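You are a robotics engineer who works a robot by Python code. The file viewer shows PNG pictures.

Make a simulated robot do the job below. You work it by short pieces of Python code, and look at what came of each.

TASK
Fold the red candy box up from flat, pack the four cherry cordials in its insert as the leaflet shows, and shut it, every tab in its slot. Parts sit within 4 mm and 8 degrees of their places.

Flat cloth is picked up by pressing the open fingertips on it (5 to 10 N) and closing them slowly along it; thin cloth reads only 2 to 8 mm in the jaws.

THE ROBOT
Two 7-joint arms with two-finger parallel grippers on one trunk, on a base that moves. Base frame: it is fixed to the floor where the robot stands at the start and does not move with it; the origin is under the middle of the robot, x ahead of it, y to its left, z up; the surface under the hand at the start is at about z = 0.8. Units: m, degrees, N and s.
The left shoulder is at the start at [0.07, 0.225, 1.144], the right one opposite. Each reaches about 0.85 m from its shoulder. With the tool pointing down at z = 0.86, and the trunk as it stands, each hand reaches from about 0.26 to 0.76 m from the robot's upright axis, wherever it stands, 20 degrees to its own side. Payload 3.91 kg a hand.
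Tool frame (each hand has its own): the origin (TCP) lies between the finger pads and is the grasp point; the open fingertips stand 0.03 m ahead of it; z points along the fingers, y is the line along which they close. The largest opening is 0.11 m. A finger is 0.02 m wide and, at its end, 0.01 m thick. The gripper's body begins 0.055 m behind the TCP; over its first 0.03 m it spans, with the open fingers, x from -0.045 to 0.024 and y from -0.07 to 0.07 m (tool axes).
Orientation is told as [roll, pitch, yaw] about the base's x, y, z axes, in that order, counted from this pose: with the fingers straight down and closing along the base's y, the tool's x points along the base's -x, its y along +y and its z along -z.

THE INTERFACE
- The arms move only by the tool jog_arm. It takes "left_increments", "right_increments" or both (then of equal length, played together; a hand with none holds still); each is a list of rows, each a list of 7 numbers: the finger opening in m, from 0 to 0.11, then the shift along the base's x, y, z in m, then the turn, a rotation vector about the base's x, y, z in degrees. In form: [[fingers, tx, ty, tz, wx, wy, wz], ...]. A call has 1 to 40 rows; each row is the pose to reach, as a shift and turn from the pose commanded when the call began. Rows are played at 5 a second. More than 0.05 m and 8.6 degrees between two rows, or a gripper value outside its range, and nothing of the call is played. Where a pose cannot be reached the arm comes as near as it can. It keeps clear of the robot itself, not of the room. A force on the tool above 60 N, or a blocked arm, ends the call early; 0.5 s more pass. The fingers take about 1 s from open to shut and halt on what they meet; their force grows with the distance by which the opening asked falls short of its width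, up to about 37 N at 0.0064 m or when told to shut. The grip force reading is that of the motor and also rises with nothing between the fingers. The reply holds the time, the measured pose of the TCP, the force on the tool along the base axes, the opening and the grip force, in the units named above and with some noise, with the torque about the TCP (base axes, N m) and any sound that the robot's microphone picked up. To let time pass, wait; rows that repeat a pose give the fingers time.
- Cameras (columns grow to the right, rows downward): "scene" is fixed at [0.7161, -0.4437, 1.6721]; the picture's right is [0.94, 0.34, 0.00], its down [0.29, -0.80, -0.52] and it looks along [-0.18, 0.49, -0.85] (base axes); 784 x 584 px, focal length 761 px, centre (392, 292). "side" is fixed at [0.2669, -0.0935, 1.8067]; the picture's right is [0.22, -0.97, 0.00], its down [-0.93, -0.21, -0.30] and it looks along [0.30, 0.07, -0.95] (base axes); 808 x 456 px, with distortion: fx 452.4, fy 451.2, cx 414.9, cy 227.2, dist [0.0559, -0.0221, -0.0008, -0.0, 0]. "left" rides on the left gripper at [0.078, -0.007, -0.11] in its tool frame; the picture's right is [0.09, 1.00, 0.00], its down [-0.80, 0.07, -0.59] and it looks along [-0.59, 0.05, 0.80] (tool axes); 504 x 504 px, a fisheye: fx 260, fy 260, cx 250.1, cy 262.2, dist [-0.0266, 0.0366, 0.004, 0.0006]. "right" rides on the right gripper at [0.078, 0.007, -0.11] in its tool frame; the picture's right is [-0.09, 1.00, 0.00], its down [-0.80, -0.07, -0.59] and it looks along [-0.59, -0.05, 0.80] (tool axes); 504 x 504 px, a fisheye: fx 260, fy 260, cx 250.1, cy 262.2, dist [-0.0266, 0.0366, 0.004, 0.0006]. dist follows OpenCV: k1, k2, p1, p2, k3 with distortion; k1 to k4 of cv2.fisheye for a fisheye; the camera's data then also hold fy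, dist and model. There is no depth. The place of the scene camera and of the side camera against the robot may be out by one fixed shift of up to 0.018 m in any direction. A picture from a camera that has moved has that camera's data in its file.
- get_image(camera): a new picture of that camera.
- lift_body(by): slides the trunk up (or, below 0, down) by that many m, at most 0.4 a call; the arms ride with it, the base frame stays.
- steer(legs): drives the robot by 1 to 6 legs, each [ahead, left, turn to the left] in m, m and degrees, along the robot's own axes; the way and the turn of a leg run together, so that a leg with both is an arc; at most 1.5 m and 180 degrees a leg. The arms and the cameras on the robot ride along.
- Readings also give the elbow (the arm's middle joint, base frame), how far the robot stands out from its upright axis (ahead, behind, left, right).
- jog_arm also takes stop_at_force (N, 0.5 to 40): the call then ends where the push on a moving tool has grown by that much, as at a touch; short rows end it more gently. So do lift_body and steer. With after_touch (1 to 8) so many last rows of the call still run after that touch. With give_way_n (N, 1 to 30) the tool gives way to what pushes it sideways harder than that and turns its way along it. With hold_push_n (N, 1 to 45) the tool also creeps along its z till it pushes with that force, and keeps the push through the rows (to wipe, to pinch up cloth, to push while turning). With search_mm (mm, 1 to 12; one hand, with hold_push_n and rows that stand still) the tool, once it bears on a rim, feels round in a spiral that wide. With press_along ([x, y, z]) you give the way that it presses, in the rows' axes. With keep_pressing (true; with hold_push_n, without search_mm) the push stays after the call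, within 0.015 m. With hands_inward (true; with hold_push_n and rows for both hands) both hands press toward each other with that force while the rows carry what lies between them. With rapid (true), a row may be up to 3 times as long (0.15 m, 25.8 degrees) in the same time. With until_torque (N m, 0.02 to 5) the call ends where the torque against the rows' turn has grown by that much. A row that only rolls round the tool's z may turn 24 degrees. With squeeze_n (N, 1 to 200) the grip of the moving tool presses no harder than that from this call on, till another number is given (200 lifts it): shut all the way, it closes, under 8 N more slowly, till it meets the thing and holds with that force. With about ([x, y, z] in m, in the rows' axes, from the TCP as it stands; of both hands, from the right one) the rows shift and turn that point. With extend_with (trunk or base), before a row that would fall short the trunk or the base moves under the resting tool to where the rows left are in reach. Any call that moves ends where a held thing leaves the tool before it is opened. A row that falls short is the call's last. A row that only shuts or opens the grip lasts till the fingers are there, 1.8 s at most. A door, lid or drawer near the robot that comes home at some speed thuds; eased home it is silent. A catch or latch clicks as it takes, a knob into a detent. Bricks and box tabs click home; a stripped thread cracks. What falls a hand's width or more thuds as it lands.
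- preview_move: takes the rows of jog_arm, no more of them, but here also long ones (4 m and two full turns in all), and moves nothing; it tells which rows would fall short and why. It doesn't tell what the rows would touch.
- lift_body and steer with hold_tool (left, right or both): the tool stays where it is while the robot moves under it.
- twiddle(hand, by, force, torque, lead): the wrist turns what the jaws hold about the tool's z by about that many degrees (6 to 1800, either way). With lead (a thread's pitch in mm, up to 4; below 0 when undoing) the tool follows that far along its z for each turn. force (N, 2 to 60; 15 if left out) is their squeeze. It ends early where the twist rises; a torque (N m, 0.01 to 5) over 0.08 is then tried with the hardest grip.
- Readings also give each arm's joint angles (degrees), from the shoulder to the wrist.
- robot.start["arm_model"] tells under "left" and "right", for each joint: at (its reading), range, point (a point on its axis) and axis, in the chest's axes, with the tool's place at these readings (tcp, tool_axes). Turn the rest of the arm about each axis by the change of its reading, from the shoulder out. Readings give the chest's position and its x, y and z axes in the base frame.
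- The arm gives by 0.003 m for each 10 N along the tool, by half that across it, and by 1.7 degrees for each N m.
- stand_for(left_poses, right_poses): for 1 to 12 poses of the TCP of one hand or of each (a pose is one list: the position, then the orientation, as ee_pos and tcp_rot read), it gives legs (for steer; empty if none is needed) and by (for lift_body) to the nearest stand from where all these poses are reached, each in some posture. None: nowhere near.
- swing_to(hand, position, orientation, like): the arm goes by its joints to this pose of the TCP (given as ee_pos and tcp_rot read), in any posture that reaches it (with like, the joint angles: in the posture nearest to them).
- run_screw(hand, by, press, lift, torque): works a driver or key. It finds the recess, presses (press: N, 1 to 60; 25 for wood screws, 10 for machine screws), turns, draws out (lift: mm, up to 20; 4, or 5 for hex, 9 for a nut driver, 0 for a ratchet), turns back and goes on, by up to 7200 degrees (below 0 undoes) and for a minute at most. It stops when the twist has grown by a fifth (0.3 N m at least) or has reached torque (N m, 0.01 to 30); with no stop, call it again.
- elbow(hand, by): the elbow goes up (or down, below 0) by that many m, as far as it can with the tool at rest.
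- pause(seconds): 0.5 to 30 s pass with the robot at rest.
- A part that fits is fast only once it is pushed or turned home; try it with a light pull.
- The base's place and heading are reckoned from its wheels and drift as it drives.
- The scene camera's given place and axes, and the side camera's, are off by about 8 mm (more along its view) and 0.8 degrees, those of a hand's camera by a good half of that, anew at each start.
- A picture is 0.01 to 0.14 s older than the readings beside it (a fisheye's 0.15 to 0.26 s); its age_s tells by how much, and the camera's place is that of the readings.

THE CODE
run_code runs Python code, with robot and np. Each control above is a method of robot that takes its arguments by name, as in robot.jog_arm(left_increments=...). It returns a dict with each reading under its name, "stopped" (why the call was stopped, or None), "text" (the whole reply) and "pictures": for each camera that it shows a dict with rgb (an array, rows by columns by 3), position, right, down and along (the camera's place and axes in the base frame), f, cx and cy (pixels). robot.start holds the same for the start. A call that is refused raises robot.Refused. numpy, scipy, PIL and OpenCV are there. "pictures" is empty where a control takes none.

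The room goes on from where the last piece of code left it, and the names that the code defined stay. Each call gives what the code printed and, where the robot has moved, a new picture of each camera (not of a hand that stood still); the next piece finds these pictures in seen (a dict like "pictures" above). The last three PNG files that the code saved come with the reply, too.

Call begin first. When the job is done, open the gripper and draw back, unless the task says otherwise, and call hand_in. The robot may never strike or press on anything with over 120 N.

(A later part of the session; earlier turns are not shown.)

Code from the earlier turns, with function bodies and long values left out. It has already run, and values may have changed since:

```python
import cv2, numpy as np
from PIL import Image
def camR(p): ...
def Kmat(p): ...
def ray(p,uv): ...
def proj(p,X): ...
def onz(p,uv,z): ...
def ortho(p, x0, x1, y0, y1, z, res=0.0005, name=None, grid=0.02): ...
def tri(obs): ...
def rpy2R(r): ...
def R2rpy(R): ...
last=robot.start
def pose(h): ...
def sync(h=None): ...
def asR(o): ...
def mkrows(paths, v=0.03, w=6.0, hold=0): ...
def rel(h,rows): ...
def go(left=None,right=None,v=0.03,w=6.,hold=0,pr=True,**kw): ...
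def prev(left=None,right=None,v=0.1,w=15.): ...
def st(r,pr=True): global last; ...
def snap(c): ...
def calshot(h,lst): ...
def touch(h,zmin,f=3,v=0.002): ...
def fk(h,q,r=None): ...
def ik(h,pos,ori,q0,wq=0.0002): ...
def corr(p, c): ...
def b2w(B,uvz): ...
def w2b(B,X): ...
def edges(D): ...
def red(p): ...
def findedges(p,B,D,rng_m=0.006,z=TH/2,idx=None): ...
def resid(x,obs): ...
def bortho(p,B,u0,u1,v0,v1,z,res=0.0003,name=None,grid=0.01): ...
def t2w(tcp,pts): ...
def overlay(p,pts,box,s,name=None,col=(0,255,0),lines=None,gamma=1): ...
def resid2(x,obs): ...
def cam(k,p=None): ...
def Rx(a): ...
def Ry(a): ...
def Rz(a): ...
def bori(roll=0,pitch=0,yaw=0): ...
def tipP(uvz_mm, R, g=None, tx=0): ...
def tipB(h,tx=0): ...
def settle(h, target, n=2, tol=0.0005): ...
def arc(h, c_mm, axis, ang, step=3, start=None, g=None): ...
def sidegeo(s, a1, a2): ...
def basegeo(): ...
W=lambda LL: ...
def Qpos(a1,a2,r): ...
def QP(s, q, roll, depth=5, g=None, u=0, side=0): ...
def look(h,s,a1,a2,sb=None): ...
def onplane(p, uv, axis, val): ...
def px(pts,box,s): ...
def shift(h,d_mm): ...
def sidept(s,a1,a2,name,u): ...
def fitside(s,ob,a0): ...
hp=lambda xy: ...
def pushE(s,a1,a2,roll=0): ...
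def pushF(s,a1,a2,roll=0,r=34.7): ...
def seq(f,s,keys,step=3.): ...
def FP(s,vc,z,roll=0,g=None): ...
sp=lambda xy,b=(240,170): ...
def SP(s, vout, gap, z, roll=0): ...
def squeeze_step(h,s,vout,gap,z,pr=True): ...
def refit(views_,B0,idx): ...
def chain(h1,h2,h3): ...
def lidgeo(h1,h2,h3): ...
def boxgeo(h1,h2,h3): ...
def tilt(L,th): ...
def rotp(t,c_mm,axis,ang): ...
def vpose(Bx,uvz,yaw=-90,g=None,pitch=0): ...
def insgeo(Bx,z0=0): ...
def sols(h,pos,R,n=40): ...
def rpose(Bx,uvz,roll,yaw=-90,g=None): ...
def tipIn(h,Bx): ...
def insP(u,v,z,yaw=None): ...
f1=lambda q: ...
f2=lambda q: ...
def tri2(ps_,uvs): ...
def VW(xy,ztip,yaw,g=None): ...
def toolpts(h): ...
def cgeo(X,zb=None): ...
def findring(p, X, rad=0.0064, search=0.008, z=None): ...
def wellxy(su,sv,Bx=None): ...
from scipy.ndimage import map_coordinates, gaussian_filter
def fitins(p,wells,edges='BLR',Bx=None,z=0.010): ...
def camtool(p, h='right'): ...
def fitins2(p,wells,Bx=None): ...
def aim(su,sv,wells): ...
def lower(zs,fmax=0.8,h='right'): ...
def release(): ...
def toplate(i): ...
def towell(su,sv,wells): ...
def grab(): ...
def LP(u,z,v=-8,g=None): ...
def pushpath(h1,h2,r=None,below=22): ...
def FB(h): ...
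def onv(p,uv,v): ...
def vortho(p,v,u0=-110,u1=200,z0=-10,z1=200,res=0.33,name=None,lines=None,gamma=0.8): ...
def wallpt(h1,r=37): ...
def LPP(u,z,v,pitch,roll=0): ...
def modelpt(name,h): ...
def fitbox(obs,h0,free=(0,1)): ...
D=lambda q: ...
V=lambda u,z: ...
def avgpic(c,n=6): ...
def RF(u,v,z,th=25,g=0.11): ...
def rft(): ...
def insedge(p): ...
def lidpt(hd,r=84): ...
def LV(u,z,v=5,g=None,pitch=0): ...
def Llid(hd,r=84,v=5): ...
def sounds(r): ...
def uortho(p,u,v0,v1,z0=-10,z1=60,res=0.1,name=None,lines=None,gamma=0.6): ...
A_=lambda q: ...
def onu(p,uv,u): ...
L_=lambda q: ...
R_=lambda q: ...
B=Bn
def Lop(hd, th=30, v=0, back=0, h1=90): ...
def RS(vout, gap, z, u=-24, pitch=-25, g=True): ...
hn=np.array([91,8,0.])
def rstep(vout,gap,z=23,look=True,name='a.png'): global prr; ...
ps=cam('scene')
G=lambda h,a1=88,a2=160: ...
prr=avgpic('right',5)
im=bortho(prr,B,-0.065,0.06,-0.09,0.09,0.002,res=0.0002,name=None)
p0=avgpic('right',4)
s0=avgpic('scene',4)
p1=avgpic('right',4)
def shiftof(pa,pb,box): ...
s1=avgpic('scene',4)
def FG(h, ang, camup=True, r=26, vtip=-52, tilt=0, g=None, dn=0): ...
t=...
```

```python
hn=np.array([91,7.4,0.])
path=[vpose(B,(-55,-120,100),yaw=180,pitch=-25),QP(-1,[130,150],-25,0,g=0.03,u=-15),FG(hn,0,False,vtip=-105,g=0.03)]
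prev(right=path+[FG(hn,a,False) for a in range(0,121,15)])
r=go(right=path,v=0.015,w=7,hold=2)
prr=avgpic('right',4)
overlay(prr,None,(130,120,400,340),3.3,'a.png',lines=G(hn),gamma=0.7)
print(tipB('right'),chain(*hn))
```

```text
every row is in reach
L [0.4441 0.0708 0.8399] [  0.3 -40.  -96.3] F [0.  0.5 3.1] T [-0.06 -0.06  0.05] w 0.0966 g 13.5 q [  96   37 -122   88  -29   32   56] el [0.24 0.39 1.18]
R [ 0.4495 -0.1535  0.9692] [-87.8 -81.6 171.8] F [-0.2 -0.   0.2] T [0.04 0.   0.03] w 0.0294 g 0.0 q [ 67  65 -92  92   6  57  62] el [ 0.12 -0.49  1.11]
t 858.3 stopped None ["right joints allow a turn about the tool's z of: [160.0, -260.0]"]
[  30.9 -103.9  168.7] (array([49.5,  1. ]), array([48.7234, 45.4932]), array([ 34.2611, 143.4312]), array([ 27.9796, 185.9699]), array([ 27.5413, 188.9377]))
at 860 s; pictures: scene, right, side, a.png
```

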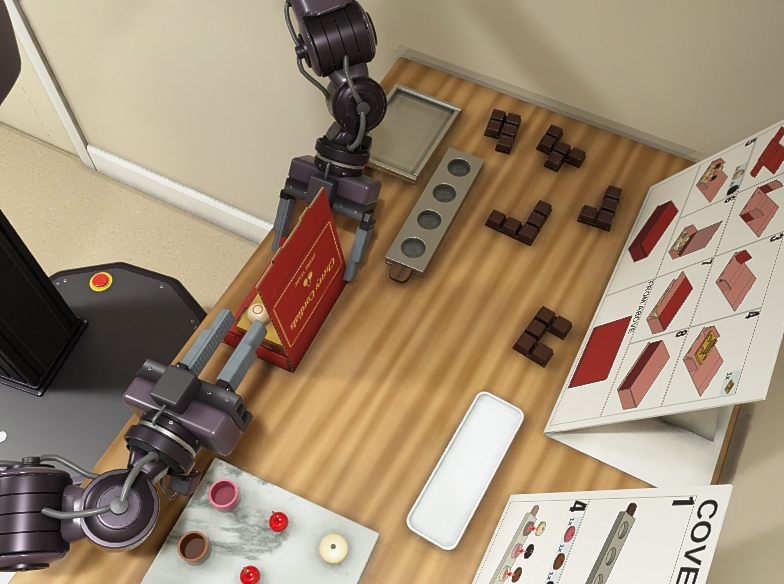

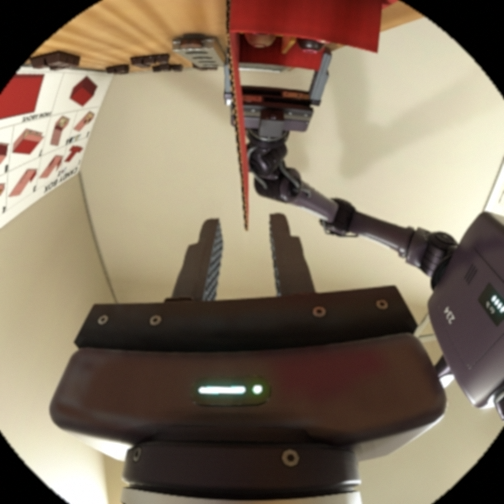

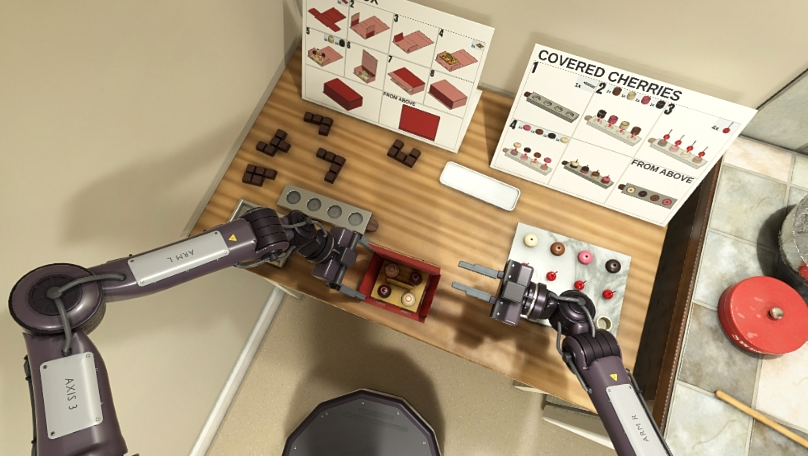

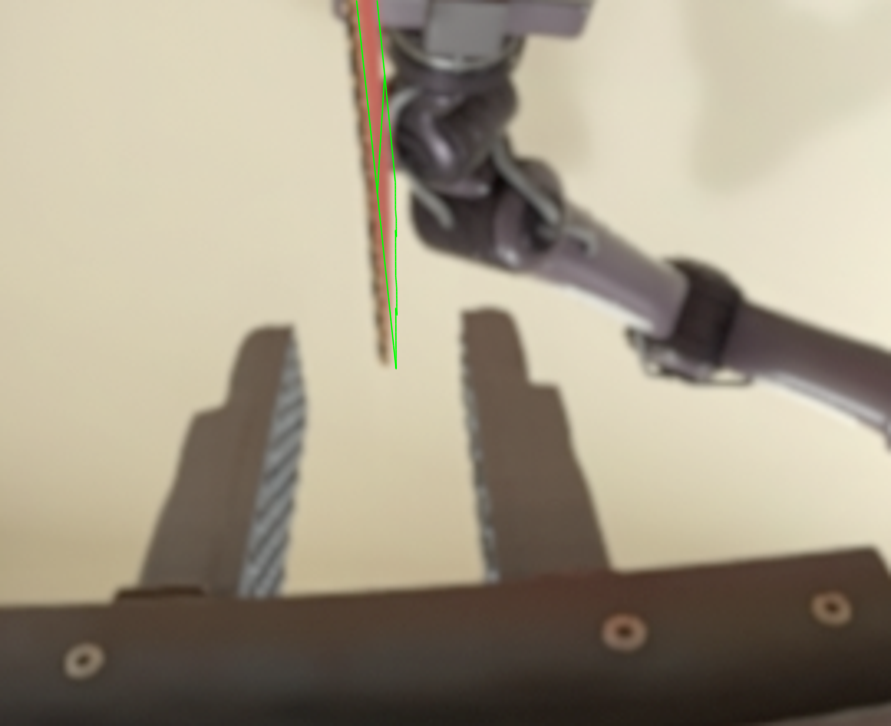

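```python
hn=np.array([90.5,7.0,0.])
r=go(right=[FG(hn,0,False,vtip=-50)],v=0.008,hold=2,stop_at_force=3)
print(tipB('right'),FB('right'))
prr=avgpic('right',3)
overlay(prr,None,(170,130,330,310),5,'a.png',lines=G(hn),gamma=0.7)
r=go(right=[(None,None,0.007)],hold=4,pr=False); print(FB('right'),r['right_grip_width'])
r=go(right=[(None,None,0.0)],hold=6,squeeze_n=18); print(FB('right'),FB('left'))
```

```text
L [0.4442 0.0708 0.8399] [  0.3 -40.  -96.3] F [-0.6  0.2  2.5] T [-0.11 -0.06 -0.03] w 0.0966 g 13.1 q [  97   38 -122   89  -30   32   56] el [0.24 0.39 1.18]
R [ 0.4568 -0.0994  0.9714] [-89.2 -82.3 173.2] F [ 0.1 -0.  -0.1] T [ 0.02 -0.04  0.03] w 0.0294 g 0.0 q [ 70  59 -95  93   8  50  64] el [ 0.15 -0.47  1.1 ]
t 862.6 stopped None ["right joints allow a turn about the tool's z of: [160.0, -260.0]"]
[ 32.4 -49.3 171. ] [ 0.1 -0.  -0.1]
[-0.1 -0.  -0.1] 0.0073
L [0.4442 0.0708 0.8399] [  0.4 -40.1 -96.3] F [-0.2 -0.   2.9] T [-0.08 -0.11 -0.01] w 0.0966 g 13.1 q [  97   38 -122   89  -30   32   56] el [0.24 0.39 1.18]
R [ 0.4569 -0.0997  0.9718] [-89.6 -82.4 173.5] F [-0.1  0.   0.2] T [ 0.    0.   -0.03] w 0.002 g 16.8 q [ 70  59 -95  93   8  50  64] el [ 0.15 -0.47  1.1 ]
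t 867.2 stopped None ["right joints allow a turn about the tool's z of: [160.0, -260.0]"]
[-0.1  0.   0.2] [-0.2 -0.1  2.9]
at 867 s; pictures: scene, right, side, a.png
```

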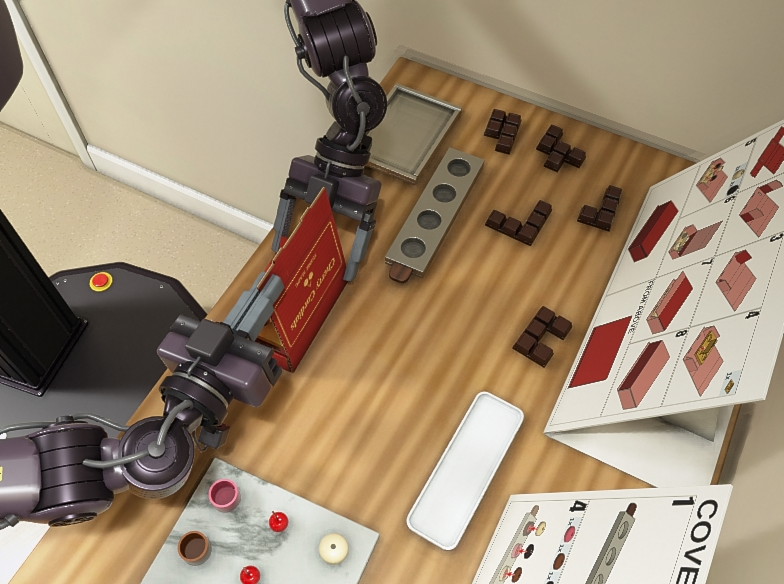

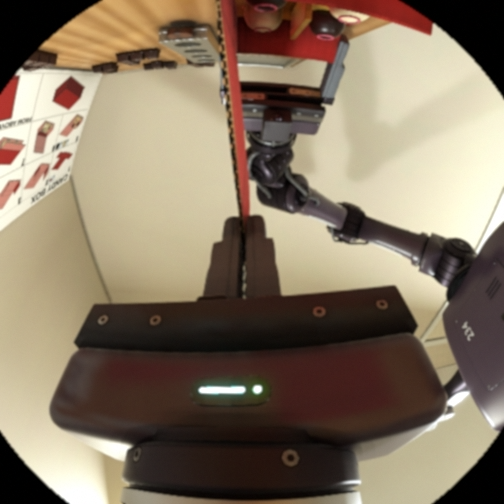

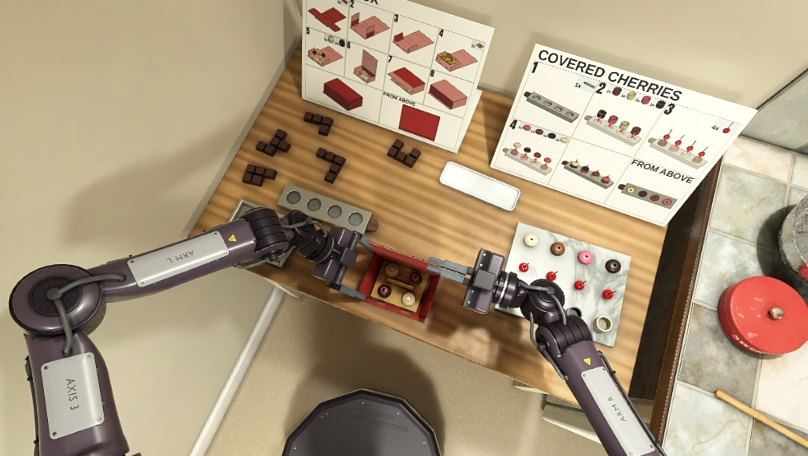

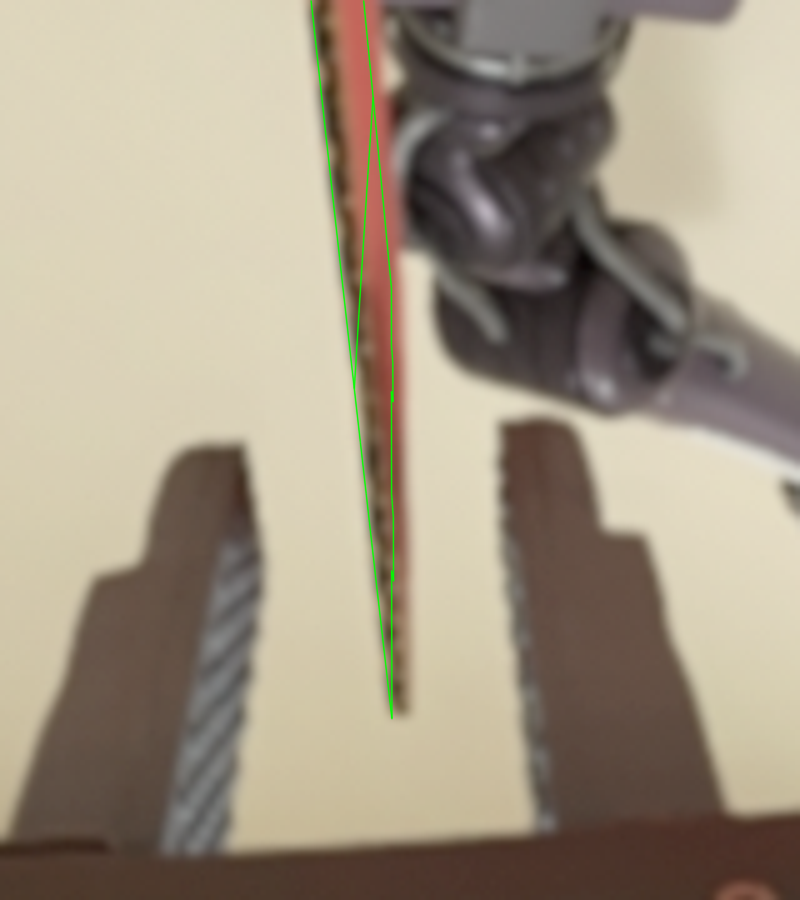

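```python
offs=np.zeros(3)
def TB(h): return np.round(Rz(-B[2])@np.array(last[h+'_torque']),2)
def fold_to(angs,adapt=True):
    global offs
    for a in angs:
        p,R,_=FG(hn,a,False,vtip=-50)
        r=go(right=[(p+Rz(B[2])@offs/1000.,R,None)],w=3,hold=3,pr=False)
        F=FB('right'); print(a,'off',np.round(offs,1),'FR',F,'TR',TB('right'),'FL',FB('left'),'w',r['right_grip_width'],r['stopped'],sounds(r))
        if r['stopped'] or np.linalg.norm(F)>9: break
        if adapt:
            dl=np.array([np.cos(np.radians(hn[0]+hn[1])),0,np.sin(np.radians(hn[0]+hn[1]))])
            offs=offs+dl*0.15*(F@dl-0.7)+np.array([0,0.15*F[1],0])
    return r
r=fold_to([6,14,22,30,40,50])
ps=cam('scene'); prr=cam('right')
overlay(ps,None,(200,170,400,390),4,'a.png',lines=G((hn[0],hn[1],50)))
```

```text
6 off [0. 0. 0.] FR [-0.8  0.3  0.6] TR [0.03 0.05 0.01] FL [ 0.2 -1.2  2.9] w 0.002 None []
14 off [ 0.  0. -0.] FR [-1.8 -0.2  4.2] TR [-0.03  0.1  -0.01] FL [ 0.4 -0.6  2.7] w 0.002 None []
22 off [-0.1  0.   0.5] FR [-1.8 -0.3  3.4] TR [-0.03  0.13 -0.01] FL [ 0.2 -0.7  2.9] w 0.0023 None []
30 off [-0.1 -0.   1. ] FR [-1.4  0.4  1.5] TR [0.1  0.12 0.02] FL [ 0.3 -0.4  2.8] w 0.0023 None []
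40 off [-0.1  0.   1.1] FR [-1.4 -0.2 -0.3] TR [0.08 0.14 0.08] FL [ 1.1 -0.7  2.9] w 0.0023 None []
50 off [-0.1  0.   1. ] FR [-1.3 -0.3  0.8] TR [-0.08  0.12  0.01] FL [ 1.3 -0.2  2.5] w 0.0023 None []
at 875 s; pictures: scene, right, side, a.png
```

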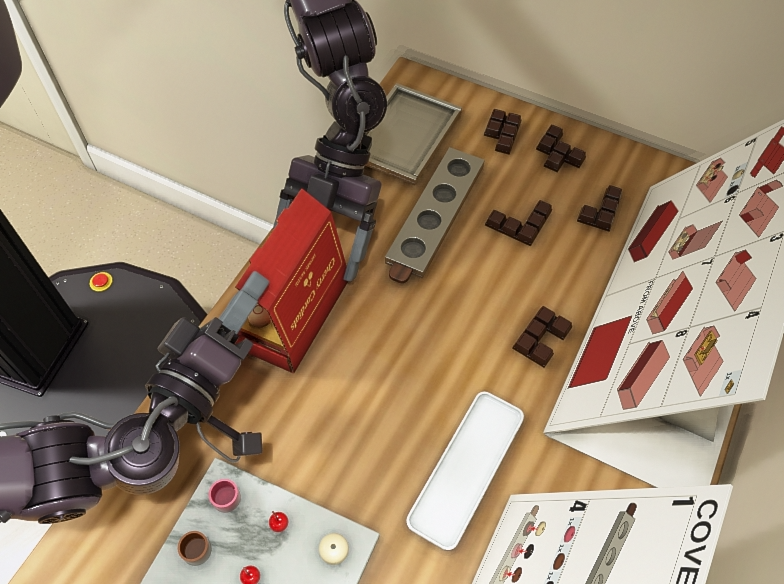

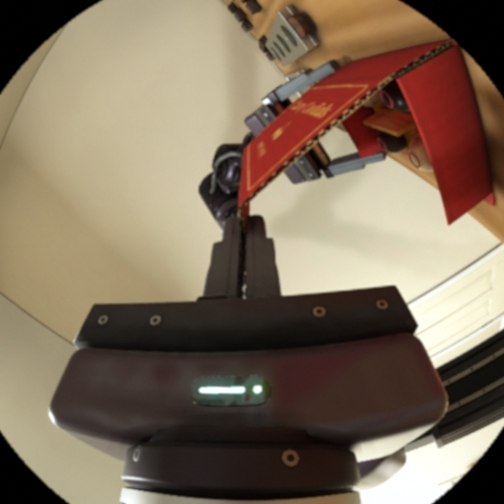

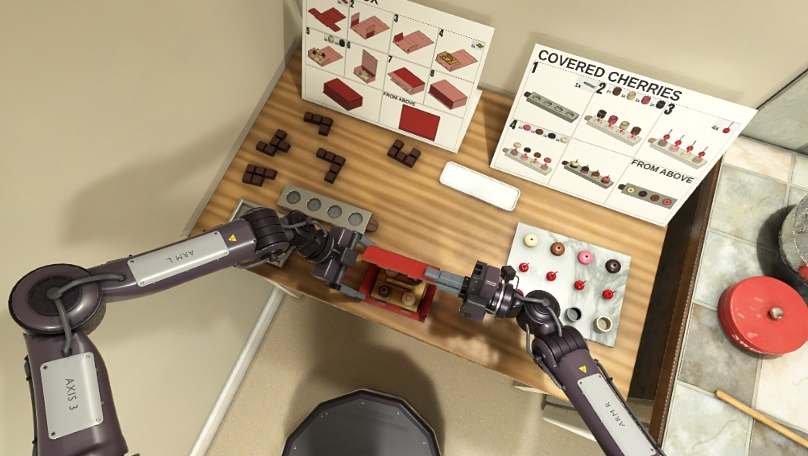

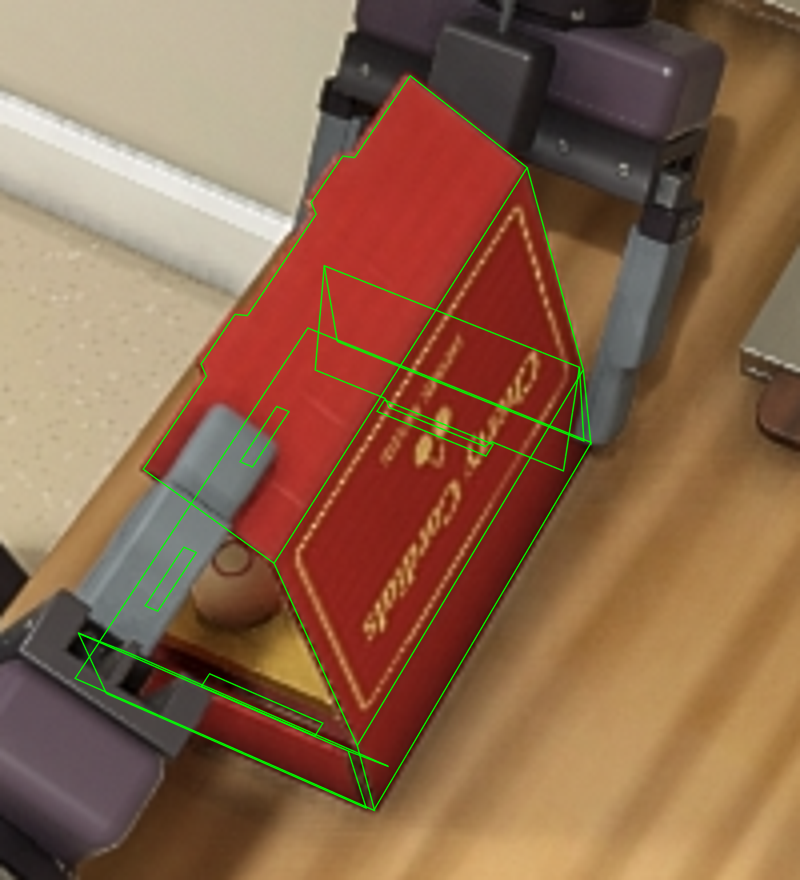

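```python
r=fold_to([60,70,80,88,95,102])
prr=cam('right'); overlay(prr,None,(150,100,480,430),2.6,'a.png',lines=G((hn[0],hn[1],102)))
r=fold_to([96,90,84,80])
```

```text
60 off [-0.1 -0.   1. ] FR [-1.   0.7 -0. ] TR [-0.07  0.14  0.08] FL [ 0.9 -0.6  2.7] w 0.0023 None []
70 off [-0.1  0.1  1. ] FR [-0.6  0.5  0.4] TR [-0.07  0.16  0.02] FL [ 0.9 -0.   2.5] w 0.0023 None []
80 off [-0.1  0.1  0.9] FR [-1.4 -0.4  0.8] TR [-0.03  0.06  0.03] FL [ 1.  -0.4  2.6] w 0.0023 None []
88 off [-0.1  0.1  1. ] FR [-1.1 -0.1  0.1] TR [-0.09  0.1  -0.02] FL [ 0.5 -0.5  3.3] w 0.0023 None []
95 off [-0.1  0.1  0.9] FR [-0.8  0.5  0.1] TR [ 0.    0.08 -0.04] FL [ 1.1 -0.9  3.1] w 0.0023 None []
102 off [-0.1  0.1  0.8] FR [-1.   0.5  1.3] TR [-0.06  0.    0.08] FL [ 1.2 -1.   2.6] w 0.0023 None []
96 off [-0.1  0.2  0.9] FR [-0.7 -0.4 -0.3] TR [0.02 0.04 0.  ] FL [ 0.8 -0.6  3.1] w 0.0023 None []
90 off [-0.1  0.2  0.8] FR [-0.9  0.5  0.3] TR [-0.06  0.05  0.01] FL [ 0.9 -0.6  3.2] w 0.0023 None []
84 off [-0.1  0.2  0.8] FR [-0.4  0.6 -0.1] TR [0.01 0.09 0.02] FL [ 0.8 -0.5  3. ] w 0.0023 None []
80 off [-0.1  0.3  0.6] FR [-0.4 -0.4  1. ] TR [ 0.01 -0.02  0.  ] FL [ 0.8 -0.4  2.8] w 0.0023 None []
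at 888 s; pictures: scene, right, side, a.png
```

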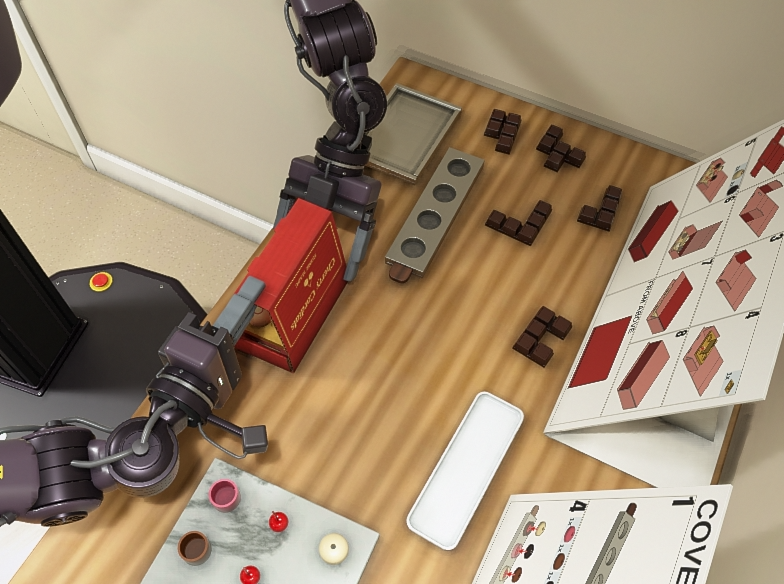

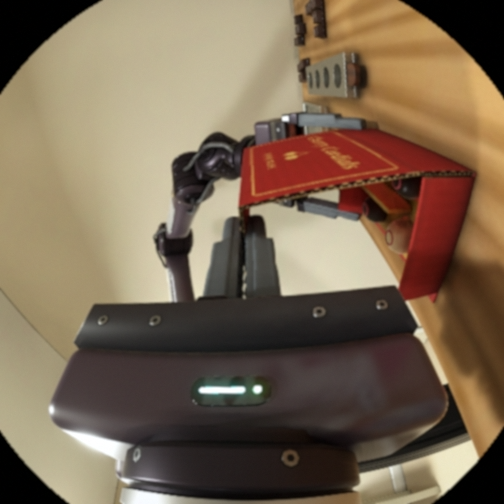

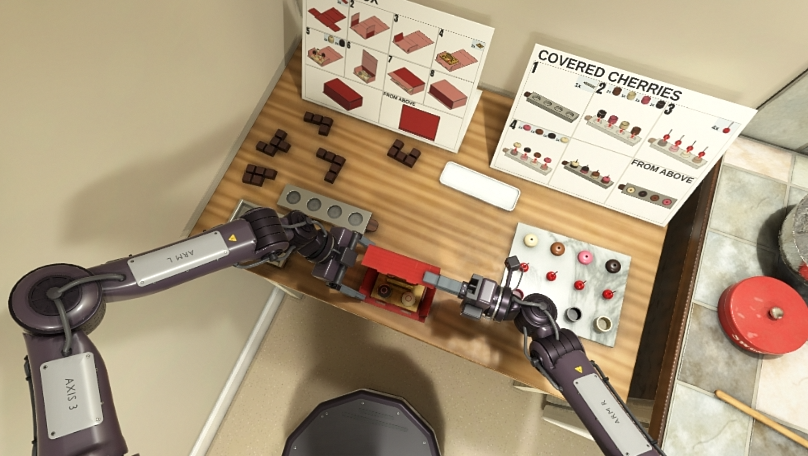

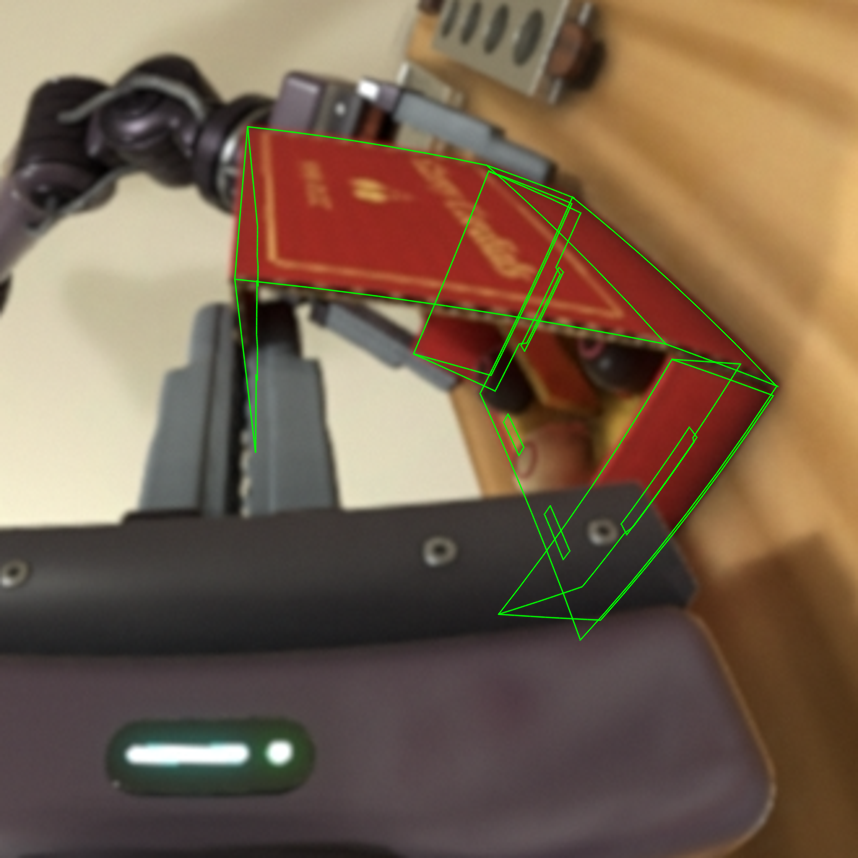

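```python
r=go(right=[(None,None,0.008)],hold=4,pr=False,squeeze_n=200); print(FB('right'),r['right_grip_width'])
r=go(right=[(None,None,0.034)],hold=5,pr=False); print(FB('right'),r['right_grip_width'],sounds(r))
prr=avgpic('right',4); ps=avgpic('scene',3)
overlay(prr,None,(200,130,340,310),5,'a.png',lines=G((hn[0],hn[1],80)))
overlay(ps,None,(225,185,365,385),4.5,'b.png',lines=G((hn[0],hn[1],80)))
vortho(prr,-73.7,u0=-30,u1=70,z0=40,z1=170,res=0.15,name='c.png',lines=[chain(hn[0],hn[1],80)])
```

```text
[-0.4 -0.2  0.7] 0.008
[-0.  -0.2  0.2] 0.0343 []
at 894 s; pictures: scene, right, side, a.png, b.png, c.png
```

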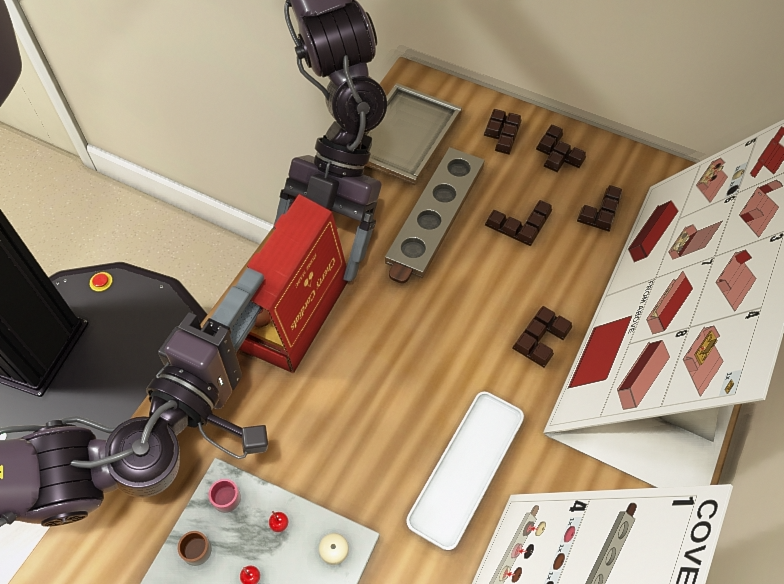

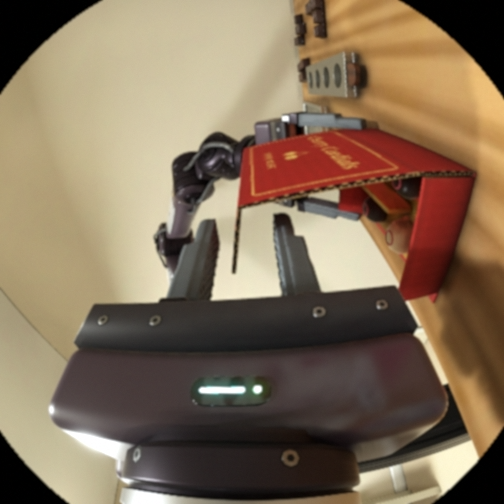

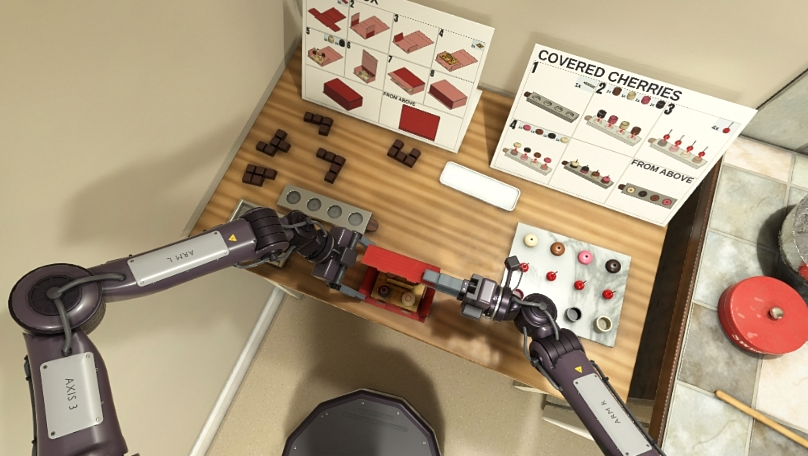

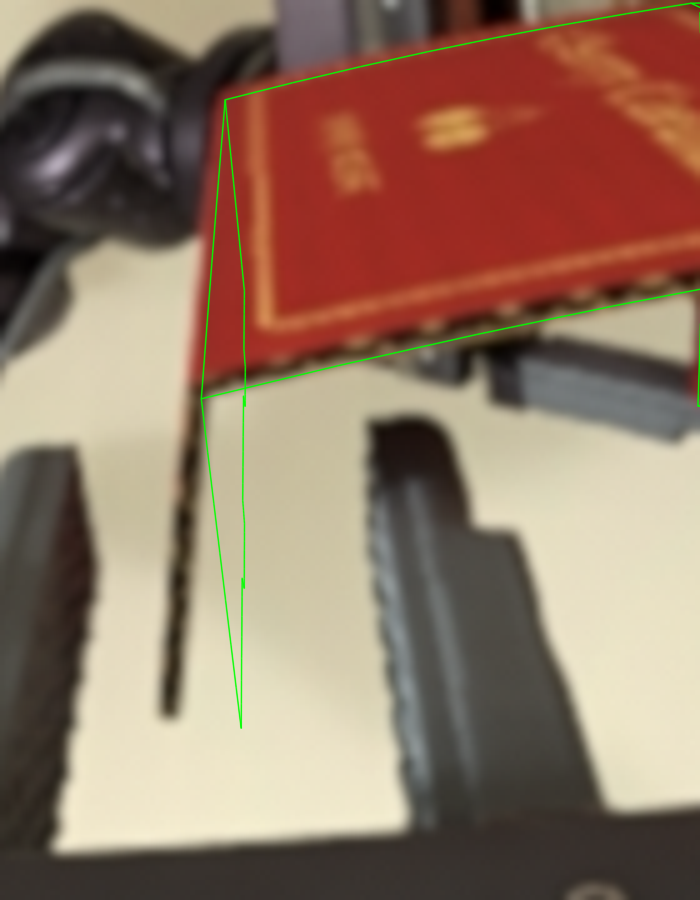

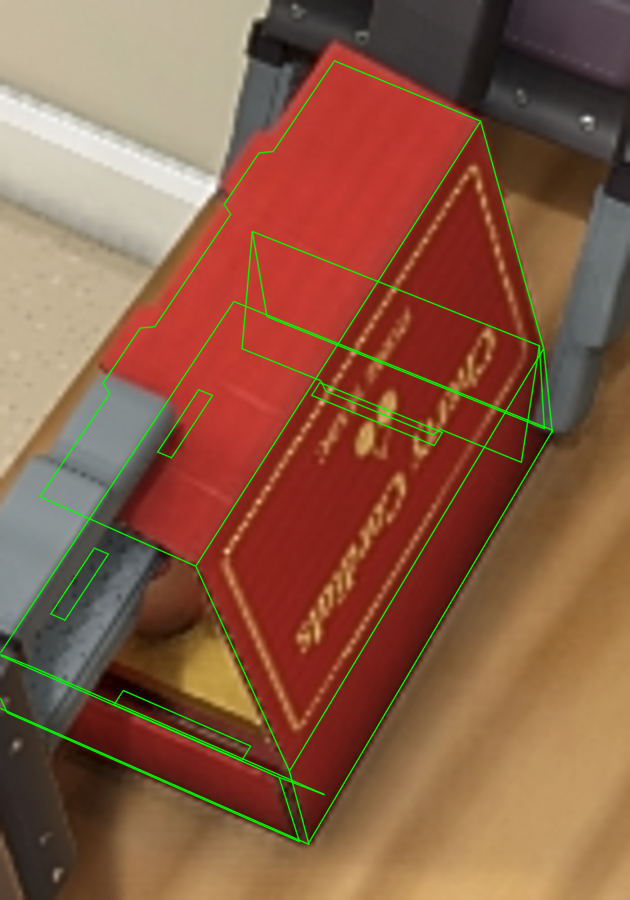

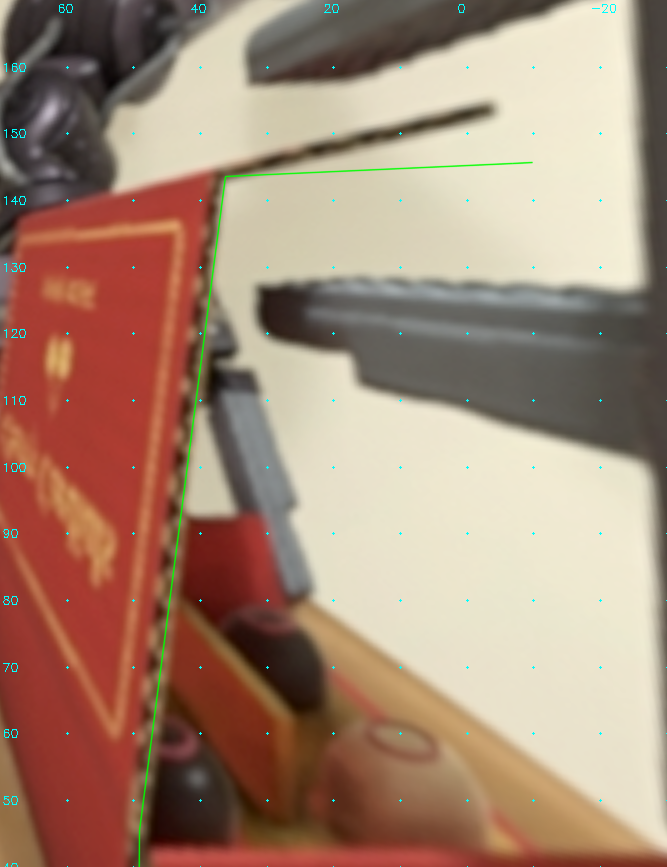

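```python
def fold_to(angs,adapt=True,hold=3):
    global offs
    for a in angs:
        p,R,_=FG(hn,a,False,vtip=-54,r=28)
        r=go(right=[(p+Rz(B[2])@offs/1000.,R,None)],w=3,hold=hold,pr=False)
        F=FB('right'); T=TB('right'); print(a,'off',np.round(offs,1),'FR',F,'TR',T,'FL',FB('left'),'w',r['right_grip_width'],r['stopped'],sounds(r))
        if r['stopped'] or np.linalg.norm(F)>7 or abs(T[1])>0.33: break
        if adapt:
            dl=np.array([np.cos(np.radians(hn[0]+hn[1])),0,np.sin(np.radians(hn[0]+hn[1]))])
            offs=offs+dl*0.15*(F@dl-0.7)
    return r
offs=np.array([0.5,0,0.5])
r=fold_to([69.3],adapt=False)
r=go(right=[(None,None,0.007)],hold=4,pr=False); print(FB('right'),r['right_grip_width'])
r=go(right=[(None,None,0.0)],hold=6,squeeze_n=18,pr=False); print(FB('right'),FB('left'))
r=fold_to([80,92,102,108,113,118,122])
prr=cam('right'); overlay(prr,None,(150,100,480,430),2.6,'a.png',lines=G((hn[0],hn[1],122)))
```

```text
69.3 off [0.5 0.  0.5] FR [0.  0.2 0.1] TR [ 0.02 -0.01  0.01] FL [ 0.2 -0.1  2.7] w 0.0343 None []
[-0.3 -0.   0.2] 0.0067
[-0.2  1.1  1.5] [ 0.4 -0.6  2.9]
80 off [0.5 0.  0.5] FR [-1.   1.8  2. ] TR [-0.03  0.01  0.01] FL [ 0.1 -0.7  2.6] w 0.0023 None []
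92 off [0.5 0.  0.7] FR [-1.2  0.2  1.3] TR [ 0.    0.06 -0.01] FL [-0.3 -0.4  2.6] w 0.0023 None []
102 off [0.5 0.  0.8] FR [-1.  -1.5  2. ] TR [-0.03  0.04  0.04] FL [ 1.2 -0.1  2.4] w 0.0023 None []
108 off [0.4 0.  1. ] FR [-0.7  0.   0.3] TR [0.02 0.04 0.  ] FL [ 0.6 -0.4  2.5] w 0.0023 None []
113 off [0.4 0.  1. ] FR [-0.9  0.4  0.2] TR [0.01 0.1  0.02] FL [0.7 0.1 2.6] w 0.0023 None []
118 off [0.4 0.  0.9] FR [-0.9  0.8  0.3] TR [-0.02  0.06  0.14] FL [ 1.3 -1.   2.1] w 0.0023 None []
122 off [0.4 0.  0.9] FR [-0.8  0.6  0.7] TR [-0.06  0.12  0.05] FL [ 0.6 -0.9  3.2] w 0.0023 None []
at 909 s; pictures: scene, right, side, a.png
```

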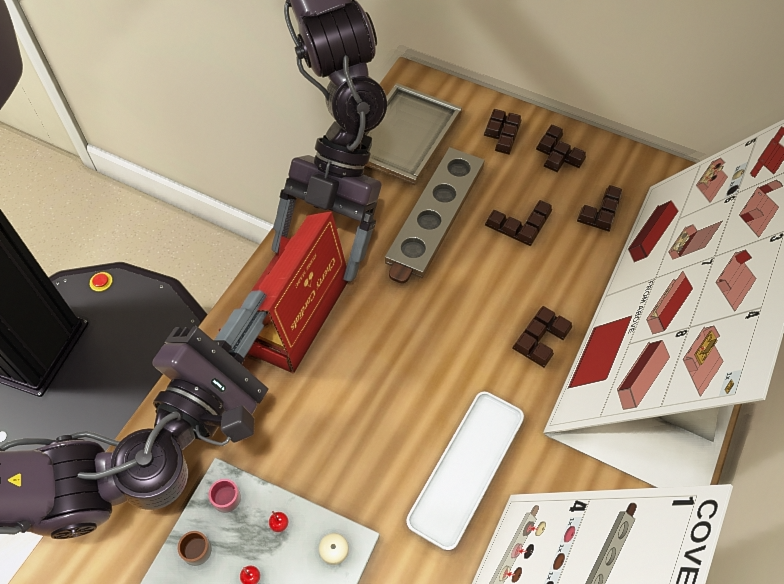

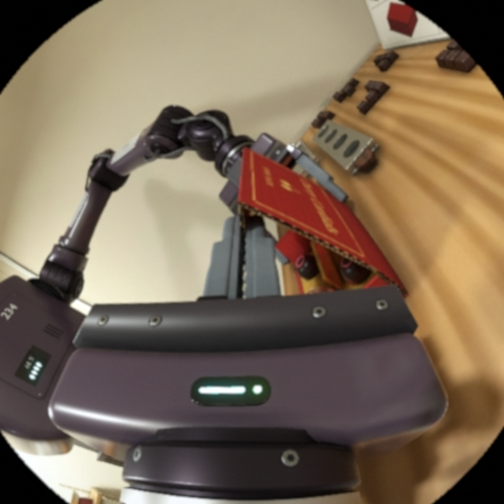

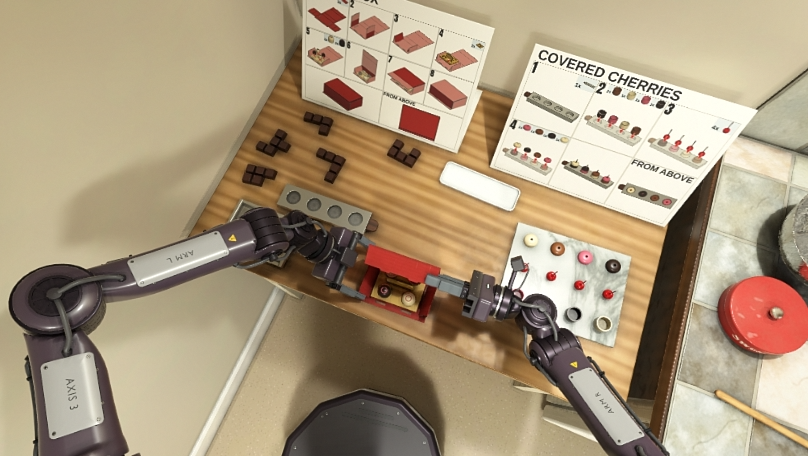

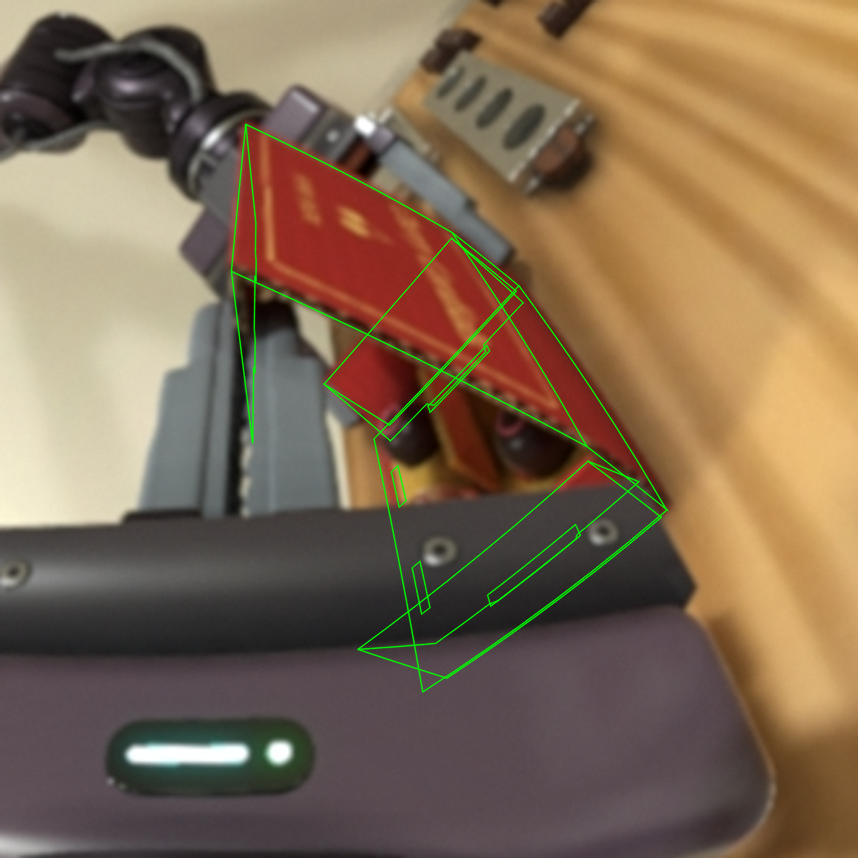

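```python
r=fold_to([106,90],hold=1)
r=go(right=[(None,None,0.008)],hold=4,pr=False,squeeze_n=200)
r=go(right=[(None,None,0.034)],hold=5,pr=False); print(FB('right'),r['right_grip_width'],sounds(r))
def edgefit(p,v,P,head,r0,r1,span=9):
    # dark/corrugated edge centre line: for the flap against the bright wall
    a=np.radians(head); d=np.array([np.cos(a),np.sin(a)]); n=np.array([-np.sin(a),np.cos(a)]); g=p['rgb'].astype(float)[...,1]
    ts=np.arange(-span,span,0.1); out=[]
    for r_ in np.arange(r0,r1,1.):
        Q=P+r_*d+ts[:,None]*n; uv=proj(p,b2w(B,np.c_[Q[:,0],np.full(len(ts),v),Q[:,1]]/1000)); y=map_coordinates(g,[uv[:,1],uv[:,0]],order=3)
        w=np.clip(np.median(y)-y-20,0,None)
        if w.sum()>0: out.append((r_,(w*ts).sum()/w.sum()))
    o=np.array(out); k=np.polyfit(o[:,0],o[:,1],1); return head+np.degrees(np.arctan(k[0])),k[1],np.std(o[:,1]-np.polyval(k,o[:,0]))
prr=avgpic('right',4)
vortho(prr,-73.7,u0=-30,u1=70,z0=40,z1=170,res=0.15,name='c.png',lines=[chain(hn[0],hn[1],90)])
print(edgefit(prr,-73.7,np.array([37,143.7]),185,8,41))
```

```text
106 off [0.4 0.  0.9] FR [ 0.3 -0.4  0.3] TR [ 0.07 -0.02 -0.01] FL [1.4 0.  2.9] w 0.0023 None []
90 off [0.5 0.  0.8] FR [ 0.2 -1.1  0.8] TR [ 0.01 -0.01  0.02] FL [0.9 0.1 2.3] w 0.0023 None []
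[ 0.1  0.2 -0.1] 0.034 []
(np.float64(183.4807792447962), np.float64(3.0317451700740046), np.float64(0.06192699422072803))
at 917 s; pictures: scene, right, side, c.png
```

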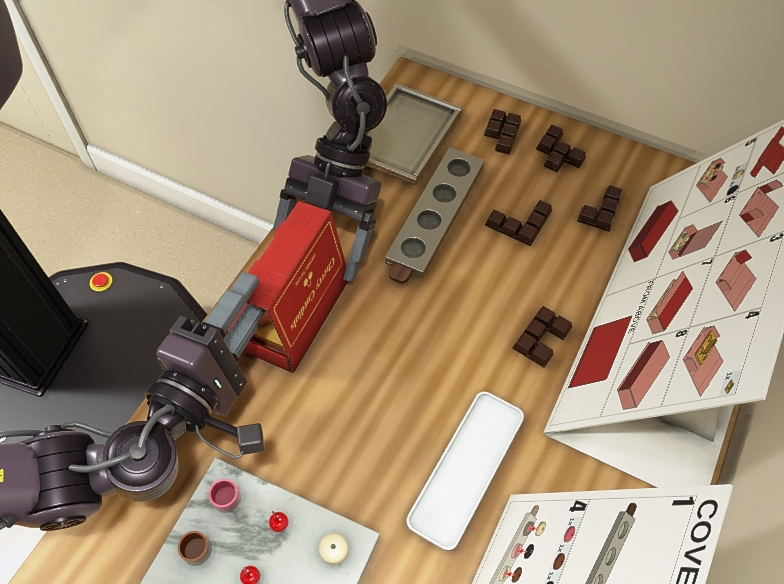

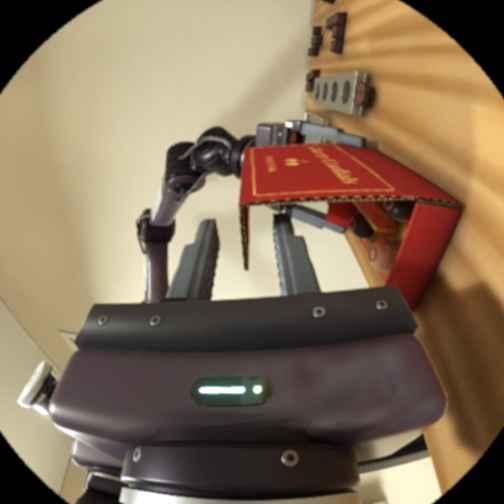

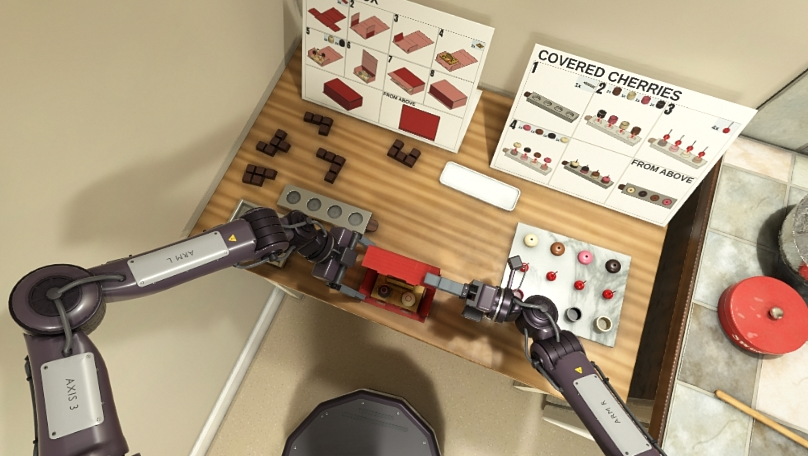

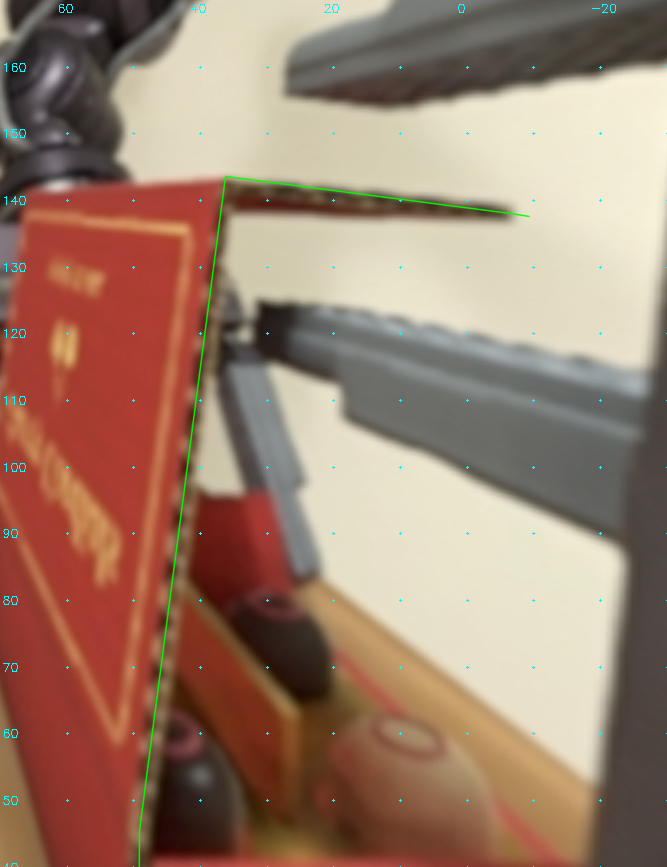

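```python
def outer_edge(p,v,P,head,r0,r1,t0=-7,t1=3,ch=2):
    # outermost boundary (side -n) between bright background and card
    a=np.radians(head); d=np.array([np.cos(a),np.sin(a)]); n=np.array([-np.sin(a),np.cos(a)]); g=p['rgb'].astype(float)[...,ch]
    ts=np.arange(t0,t1,0.05); out=[]
    for r_ in np.arange(r0,r1,0.5):
        Q=P+r_*d+ts[:,None]*n; uv=proj(p,b2w(B,np.c_[Q[:,0],np.full(len(ts),v),Q[:,1]]/1000)); y=map_coordinates(g,[uv[:,1],uv[:,0]],order=3)
        hi=y[:20].mean(); lo=y.min(); i=np.argmax(y<0.5*(hi+lo)); out.append((r_,ts[i]))
    o=np.array(out); k=np.polyfit(o[:,0],o[:,1],1); return np.round([head+np.degrees(np.arctan(k[0])),k[1],np.std(o[:,1]-np.polyval(k,o[:,0]))],2)
def lid_edge(p,v,P,head,r0,r1,t0=-5,t1=3):
    # boundary between the red outer face and the cut edge
    a=np.radians(head); d=np.array([np.cos(a),np.sin(a)]); n=np.array([-np.sin(a),np.cos(a)]); im=p['rgb'].astype(float); g=im[...,0]-im[...,1]
    ts=np.arange(t0,t1,0.05); out=[]
    for r_ in np.arange(r0,r1,0.5):
        Q=P+r_*d+ts[:,None]*n; uv=proj(p,b2w(B,np.c_[Q[:,0],np.full(len(ts),v),Q[:,1]]/1000)); y=map_coordinates(g,[uv[:,1],uv[:,0]],order=3)
        hi=y[:30].max(); lo=y.min(); k0=y[:30].argmax(); i=k0+np.argmax(y[k0:]<0.5*(hi+lo)); out.append((r_,ts[i]))
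    o=np.array(out); k=np.polyfit(o[:,0],o[:,1],1); return np.round([head+np.degrees(np.arctan(k[0])),k[1],np.std(o[:,1]-np.polyval(k,o[:,0]))],2)
def meas():
    global prr
    prr=avgpic('right',4)
    a=outer_edge(prr,-73.7,np.array([36,142.6]),186,3,41); b=lid_edge(prr,-73.7,np.array([49.5,45.5]),97.6,5,92); print(a,b,'h3',round(a[0]-b[0],1))
meas(); robot.pause(seconds=15); meas()
vortho(prr,-73.7,u0=-15,u1=55,z0=100,z1=155,res=0.08,name='c.png',lines=None)
```

```text
[185.34  -0.57   0.11] [98.06 -0.97  0.13] h3 87.3
[185.34  -0.57   0.11] [98.05 -0.87  0.13] h3 87.3
at 935 s; pictures: scene, side, c.png
```

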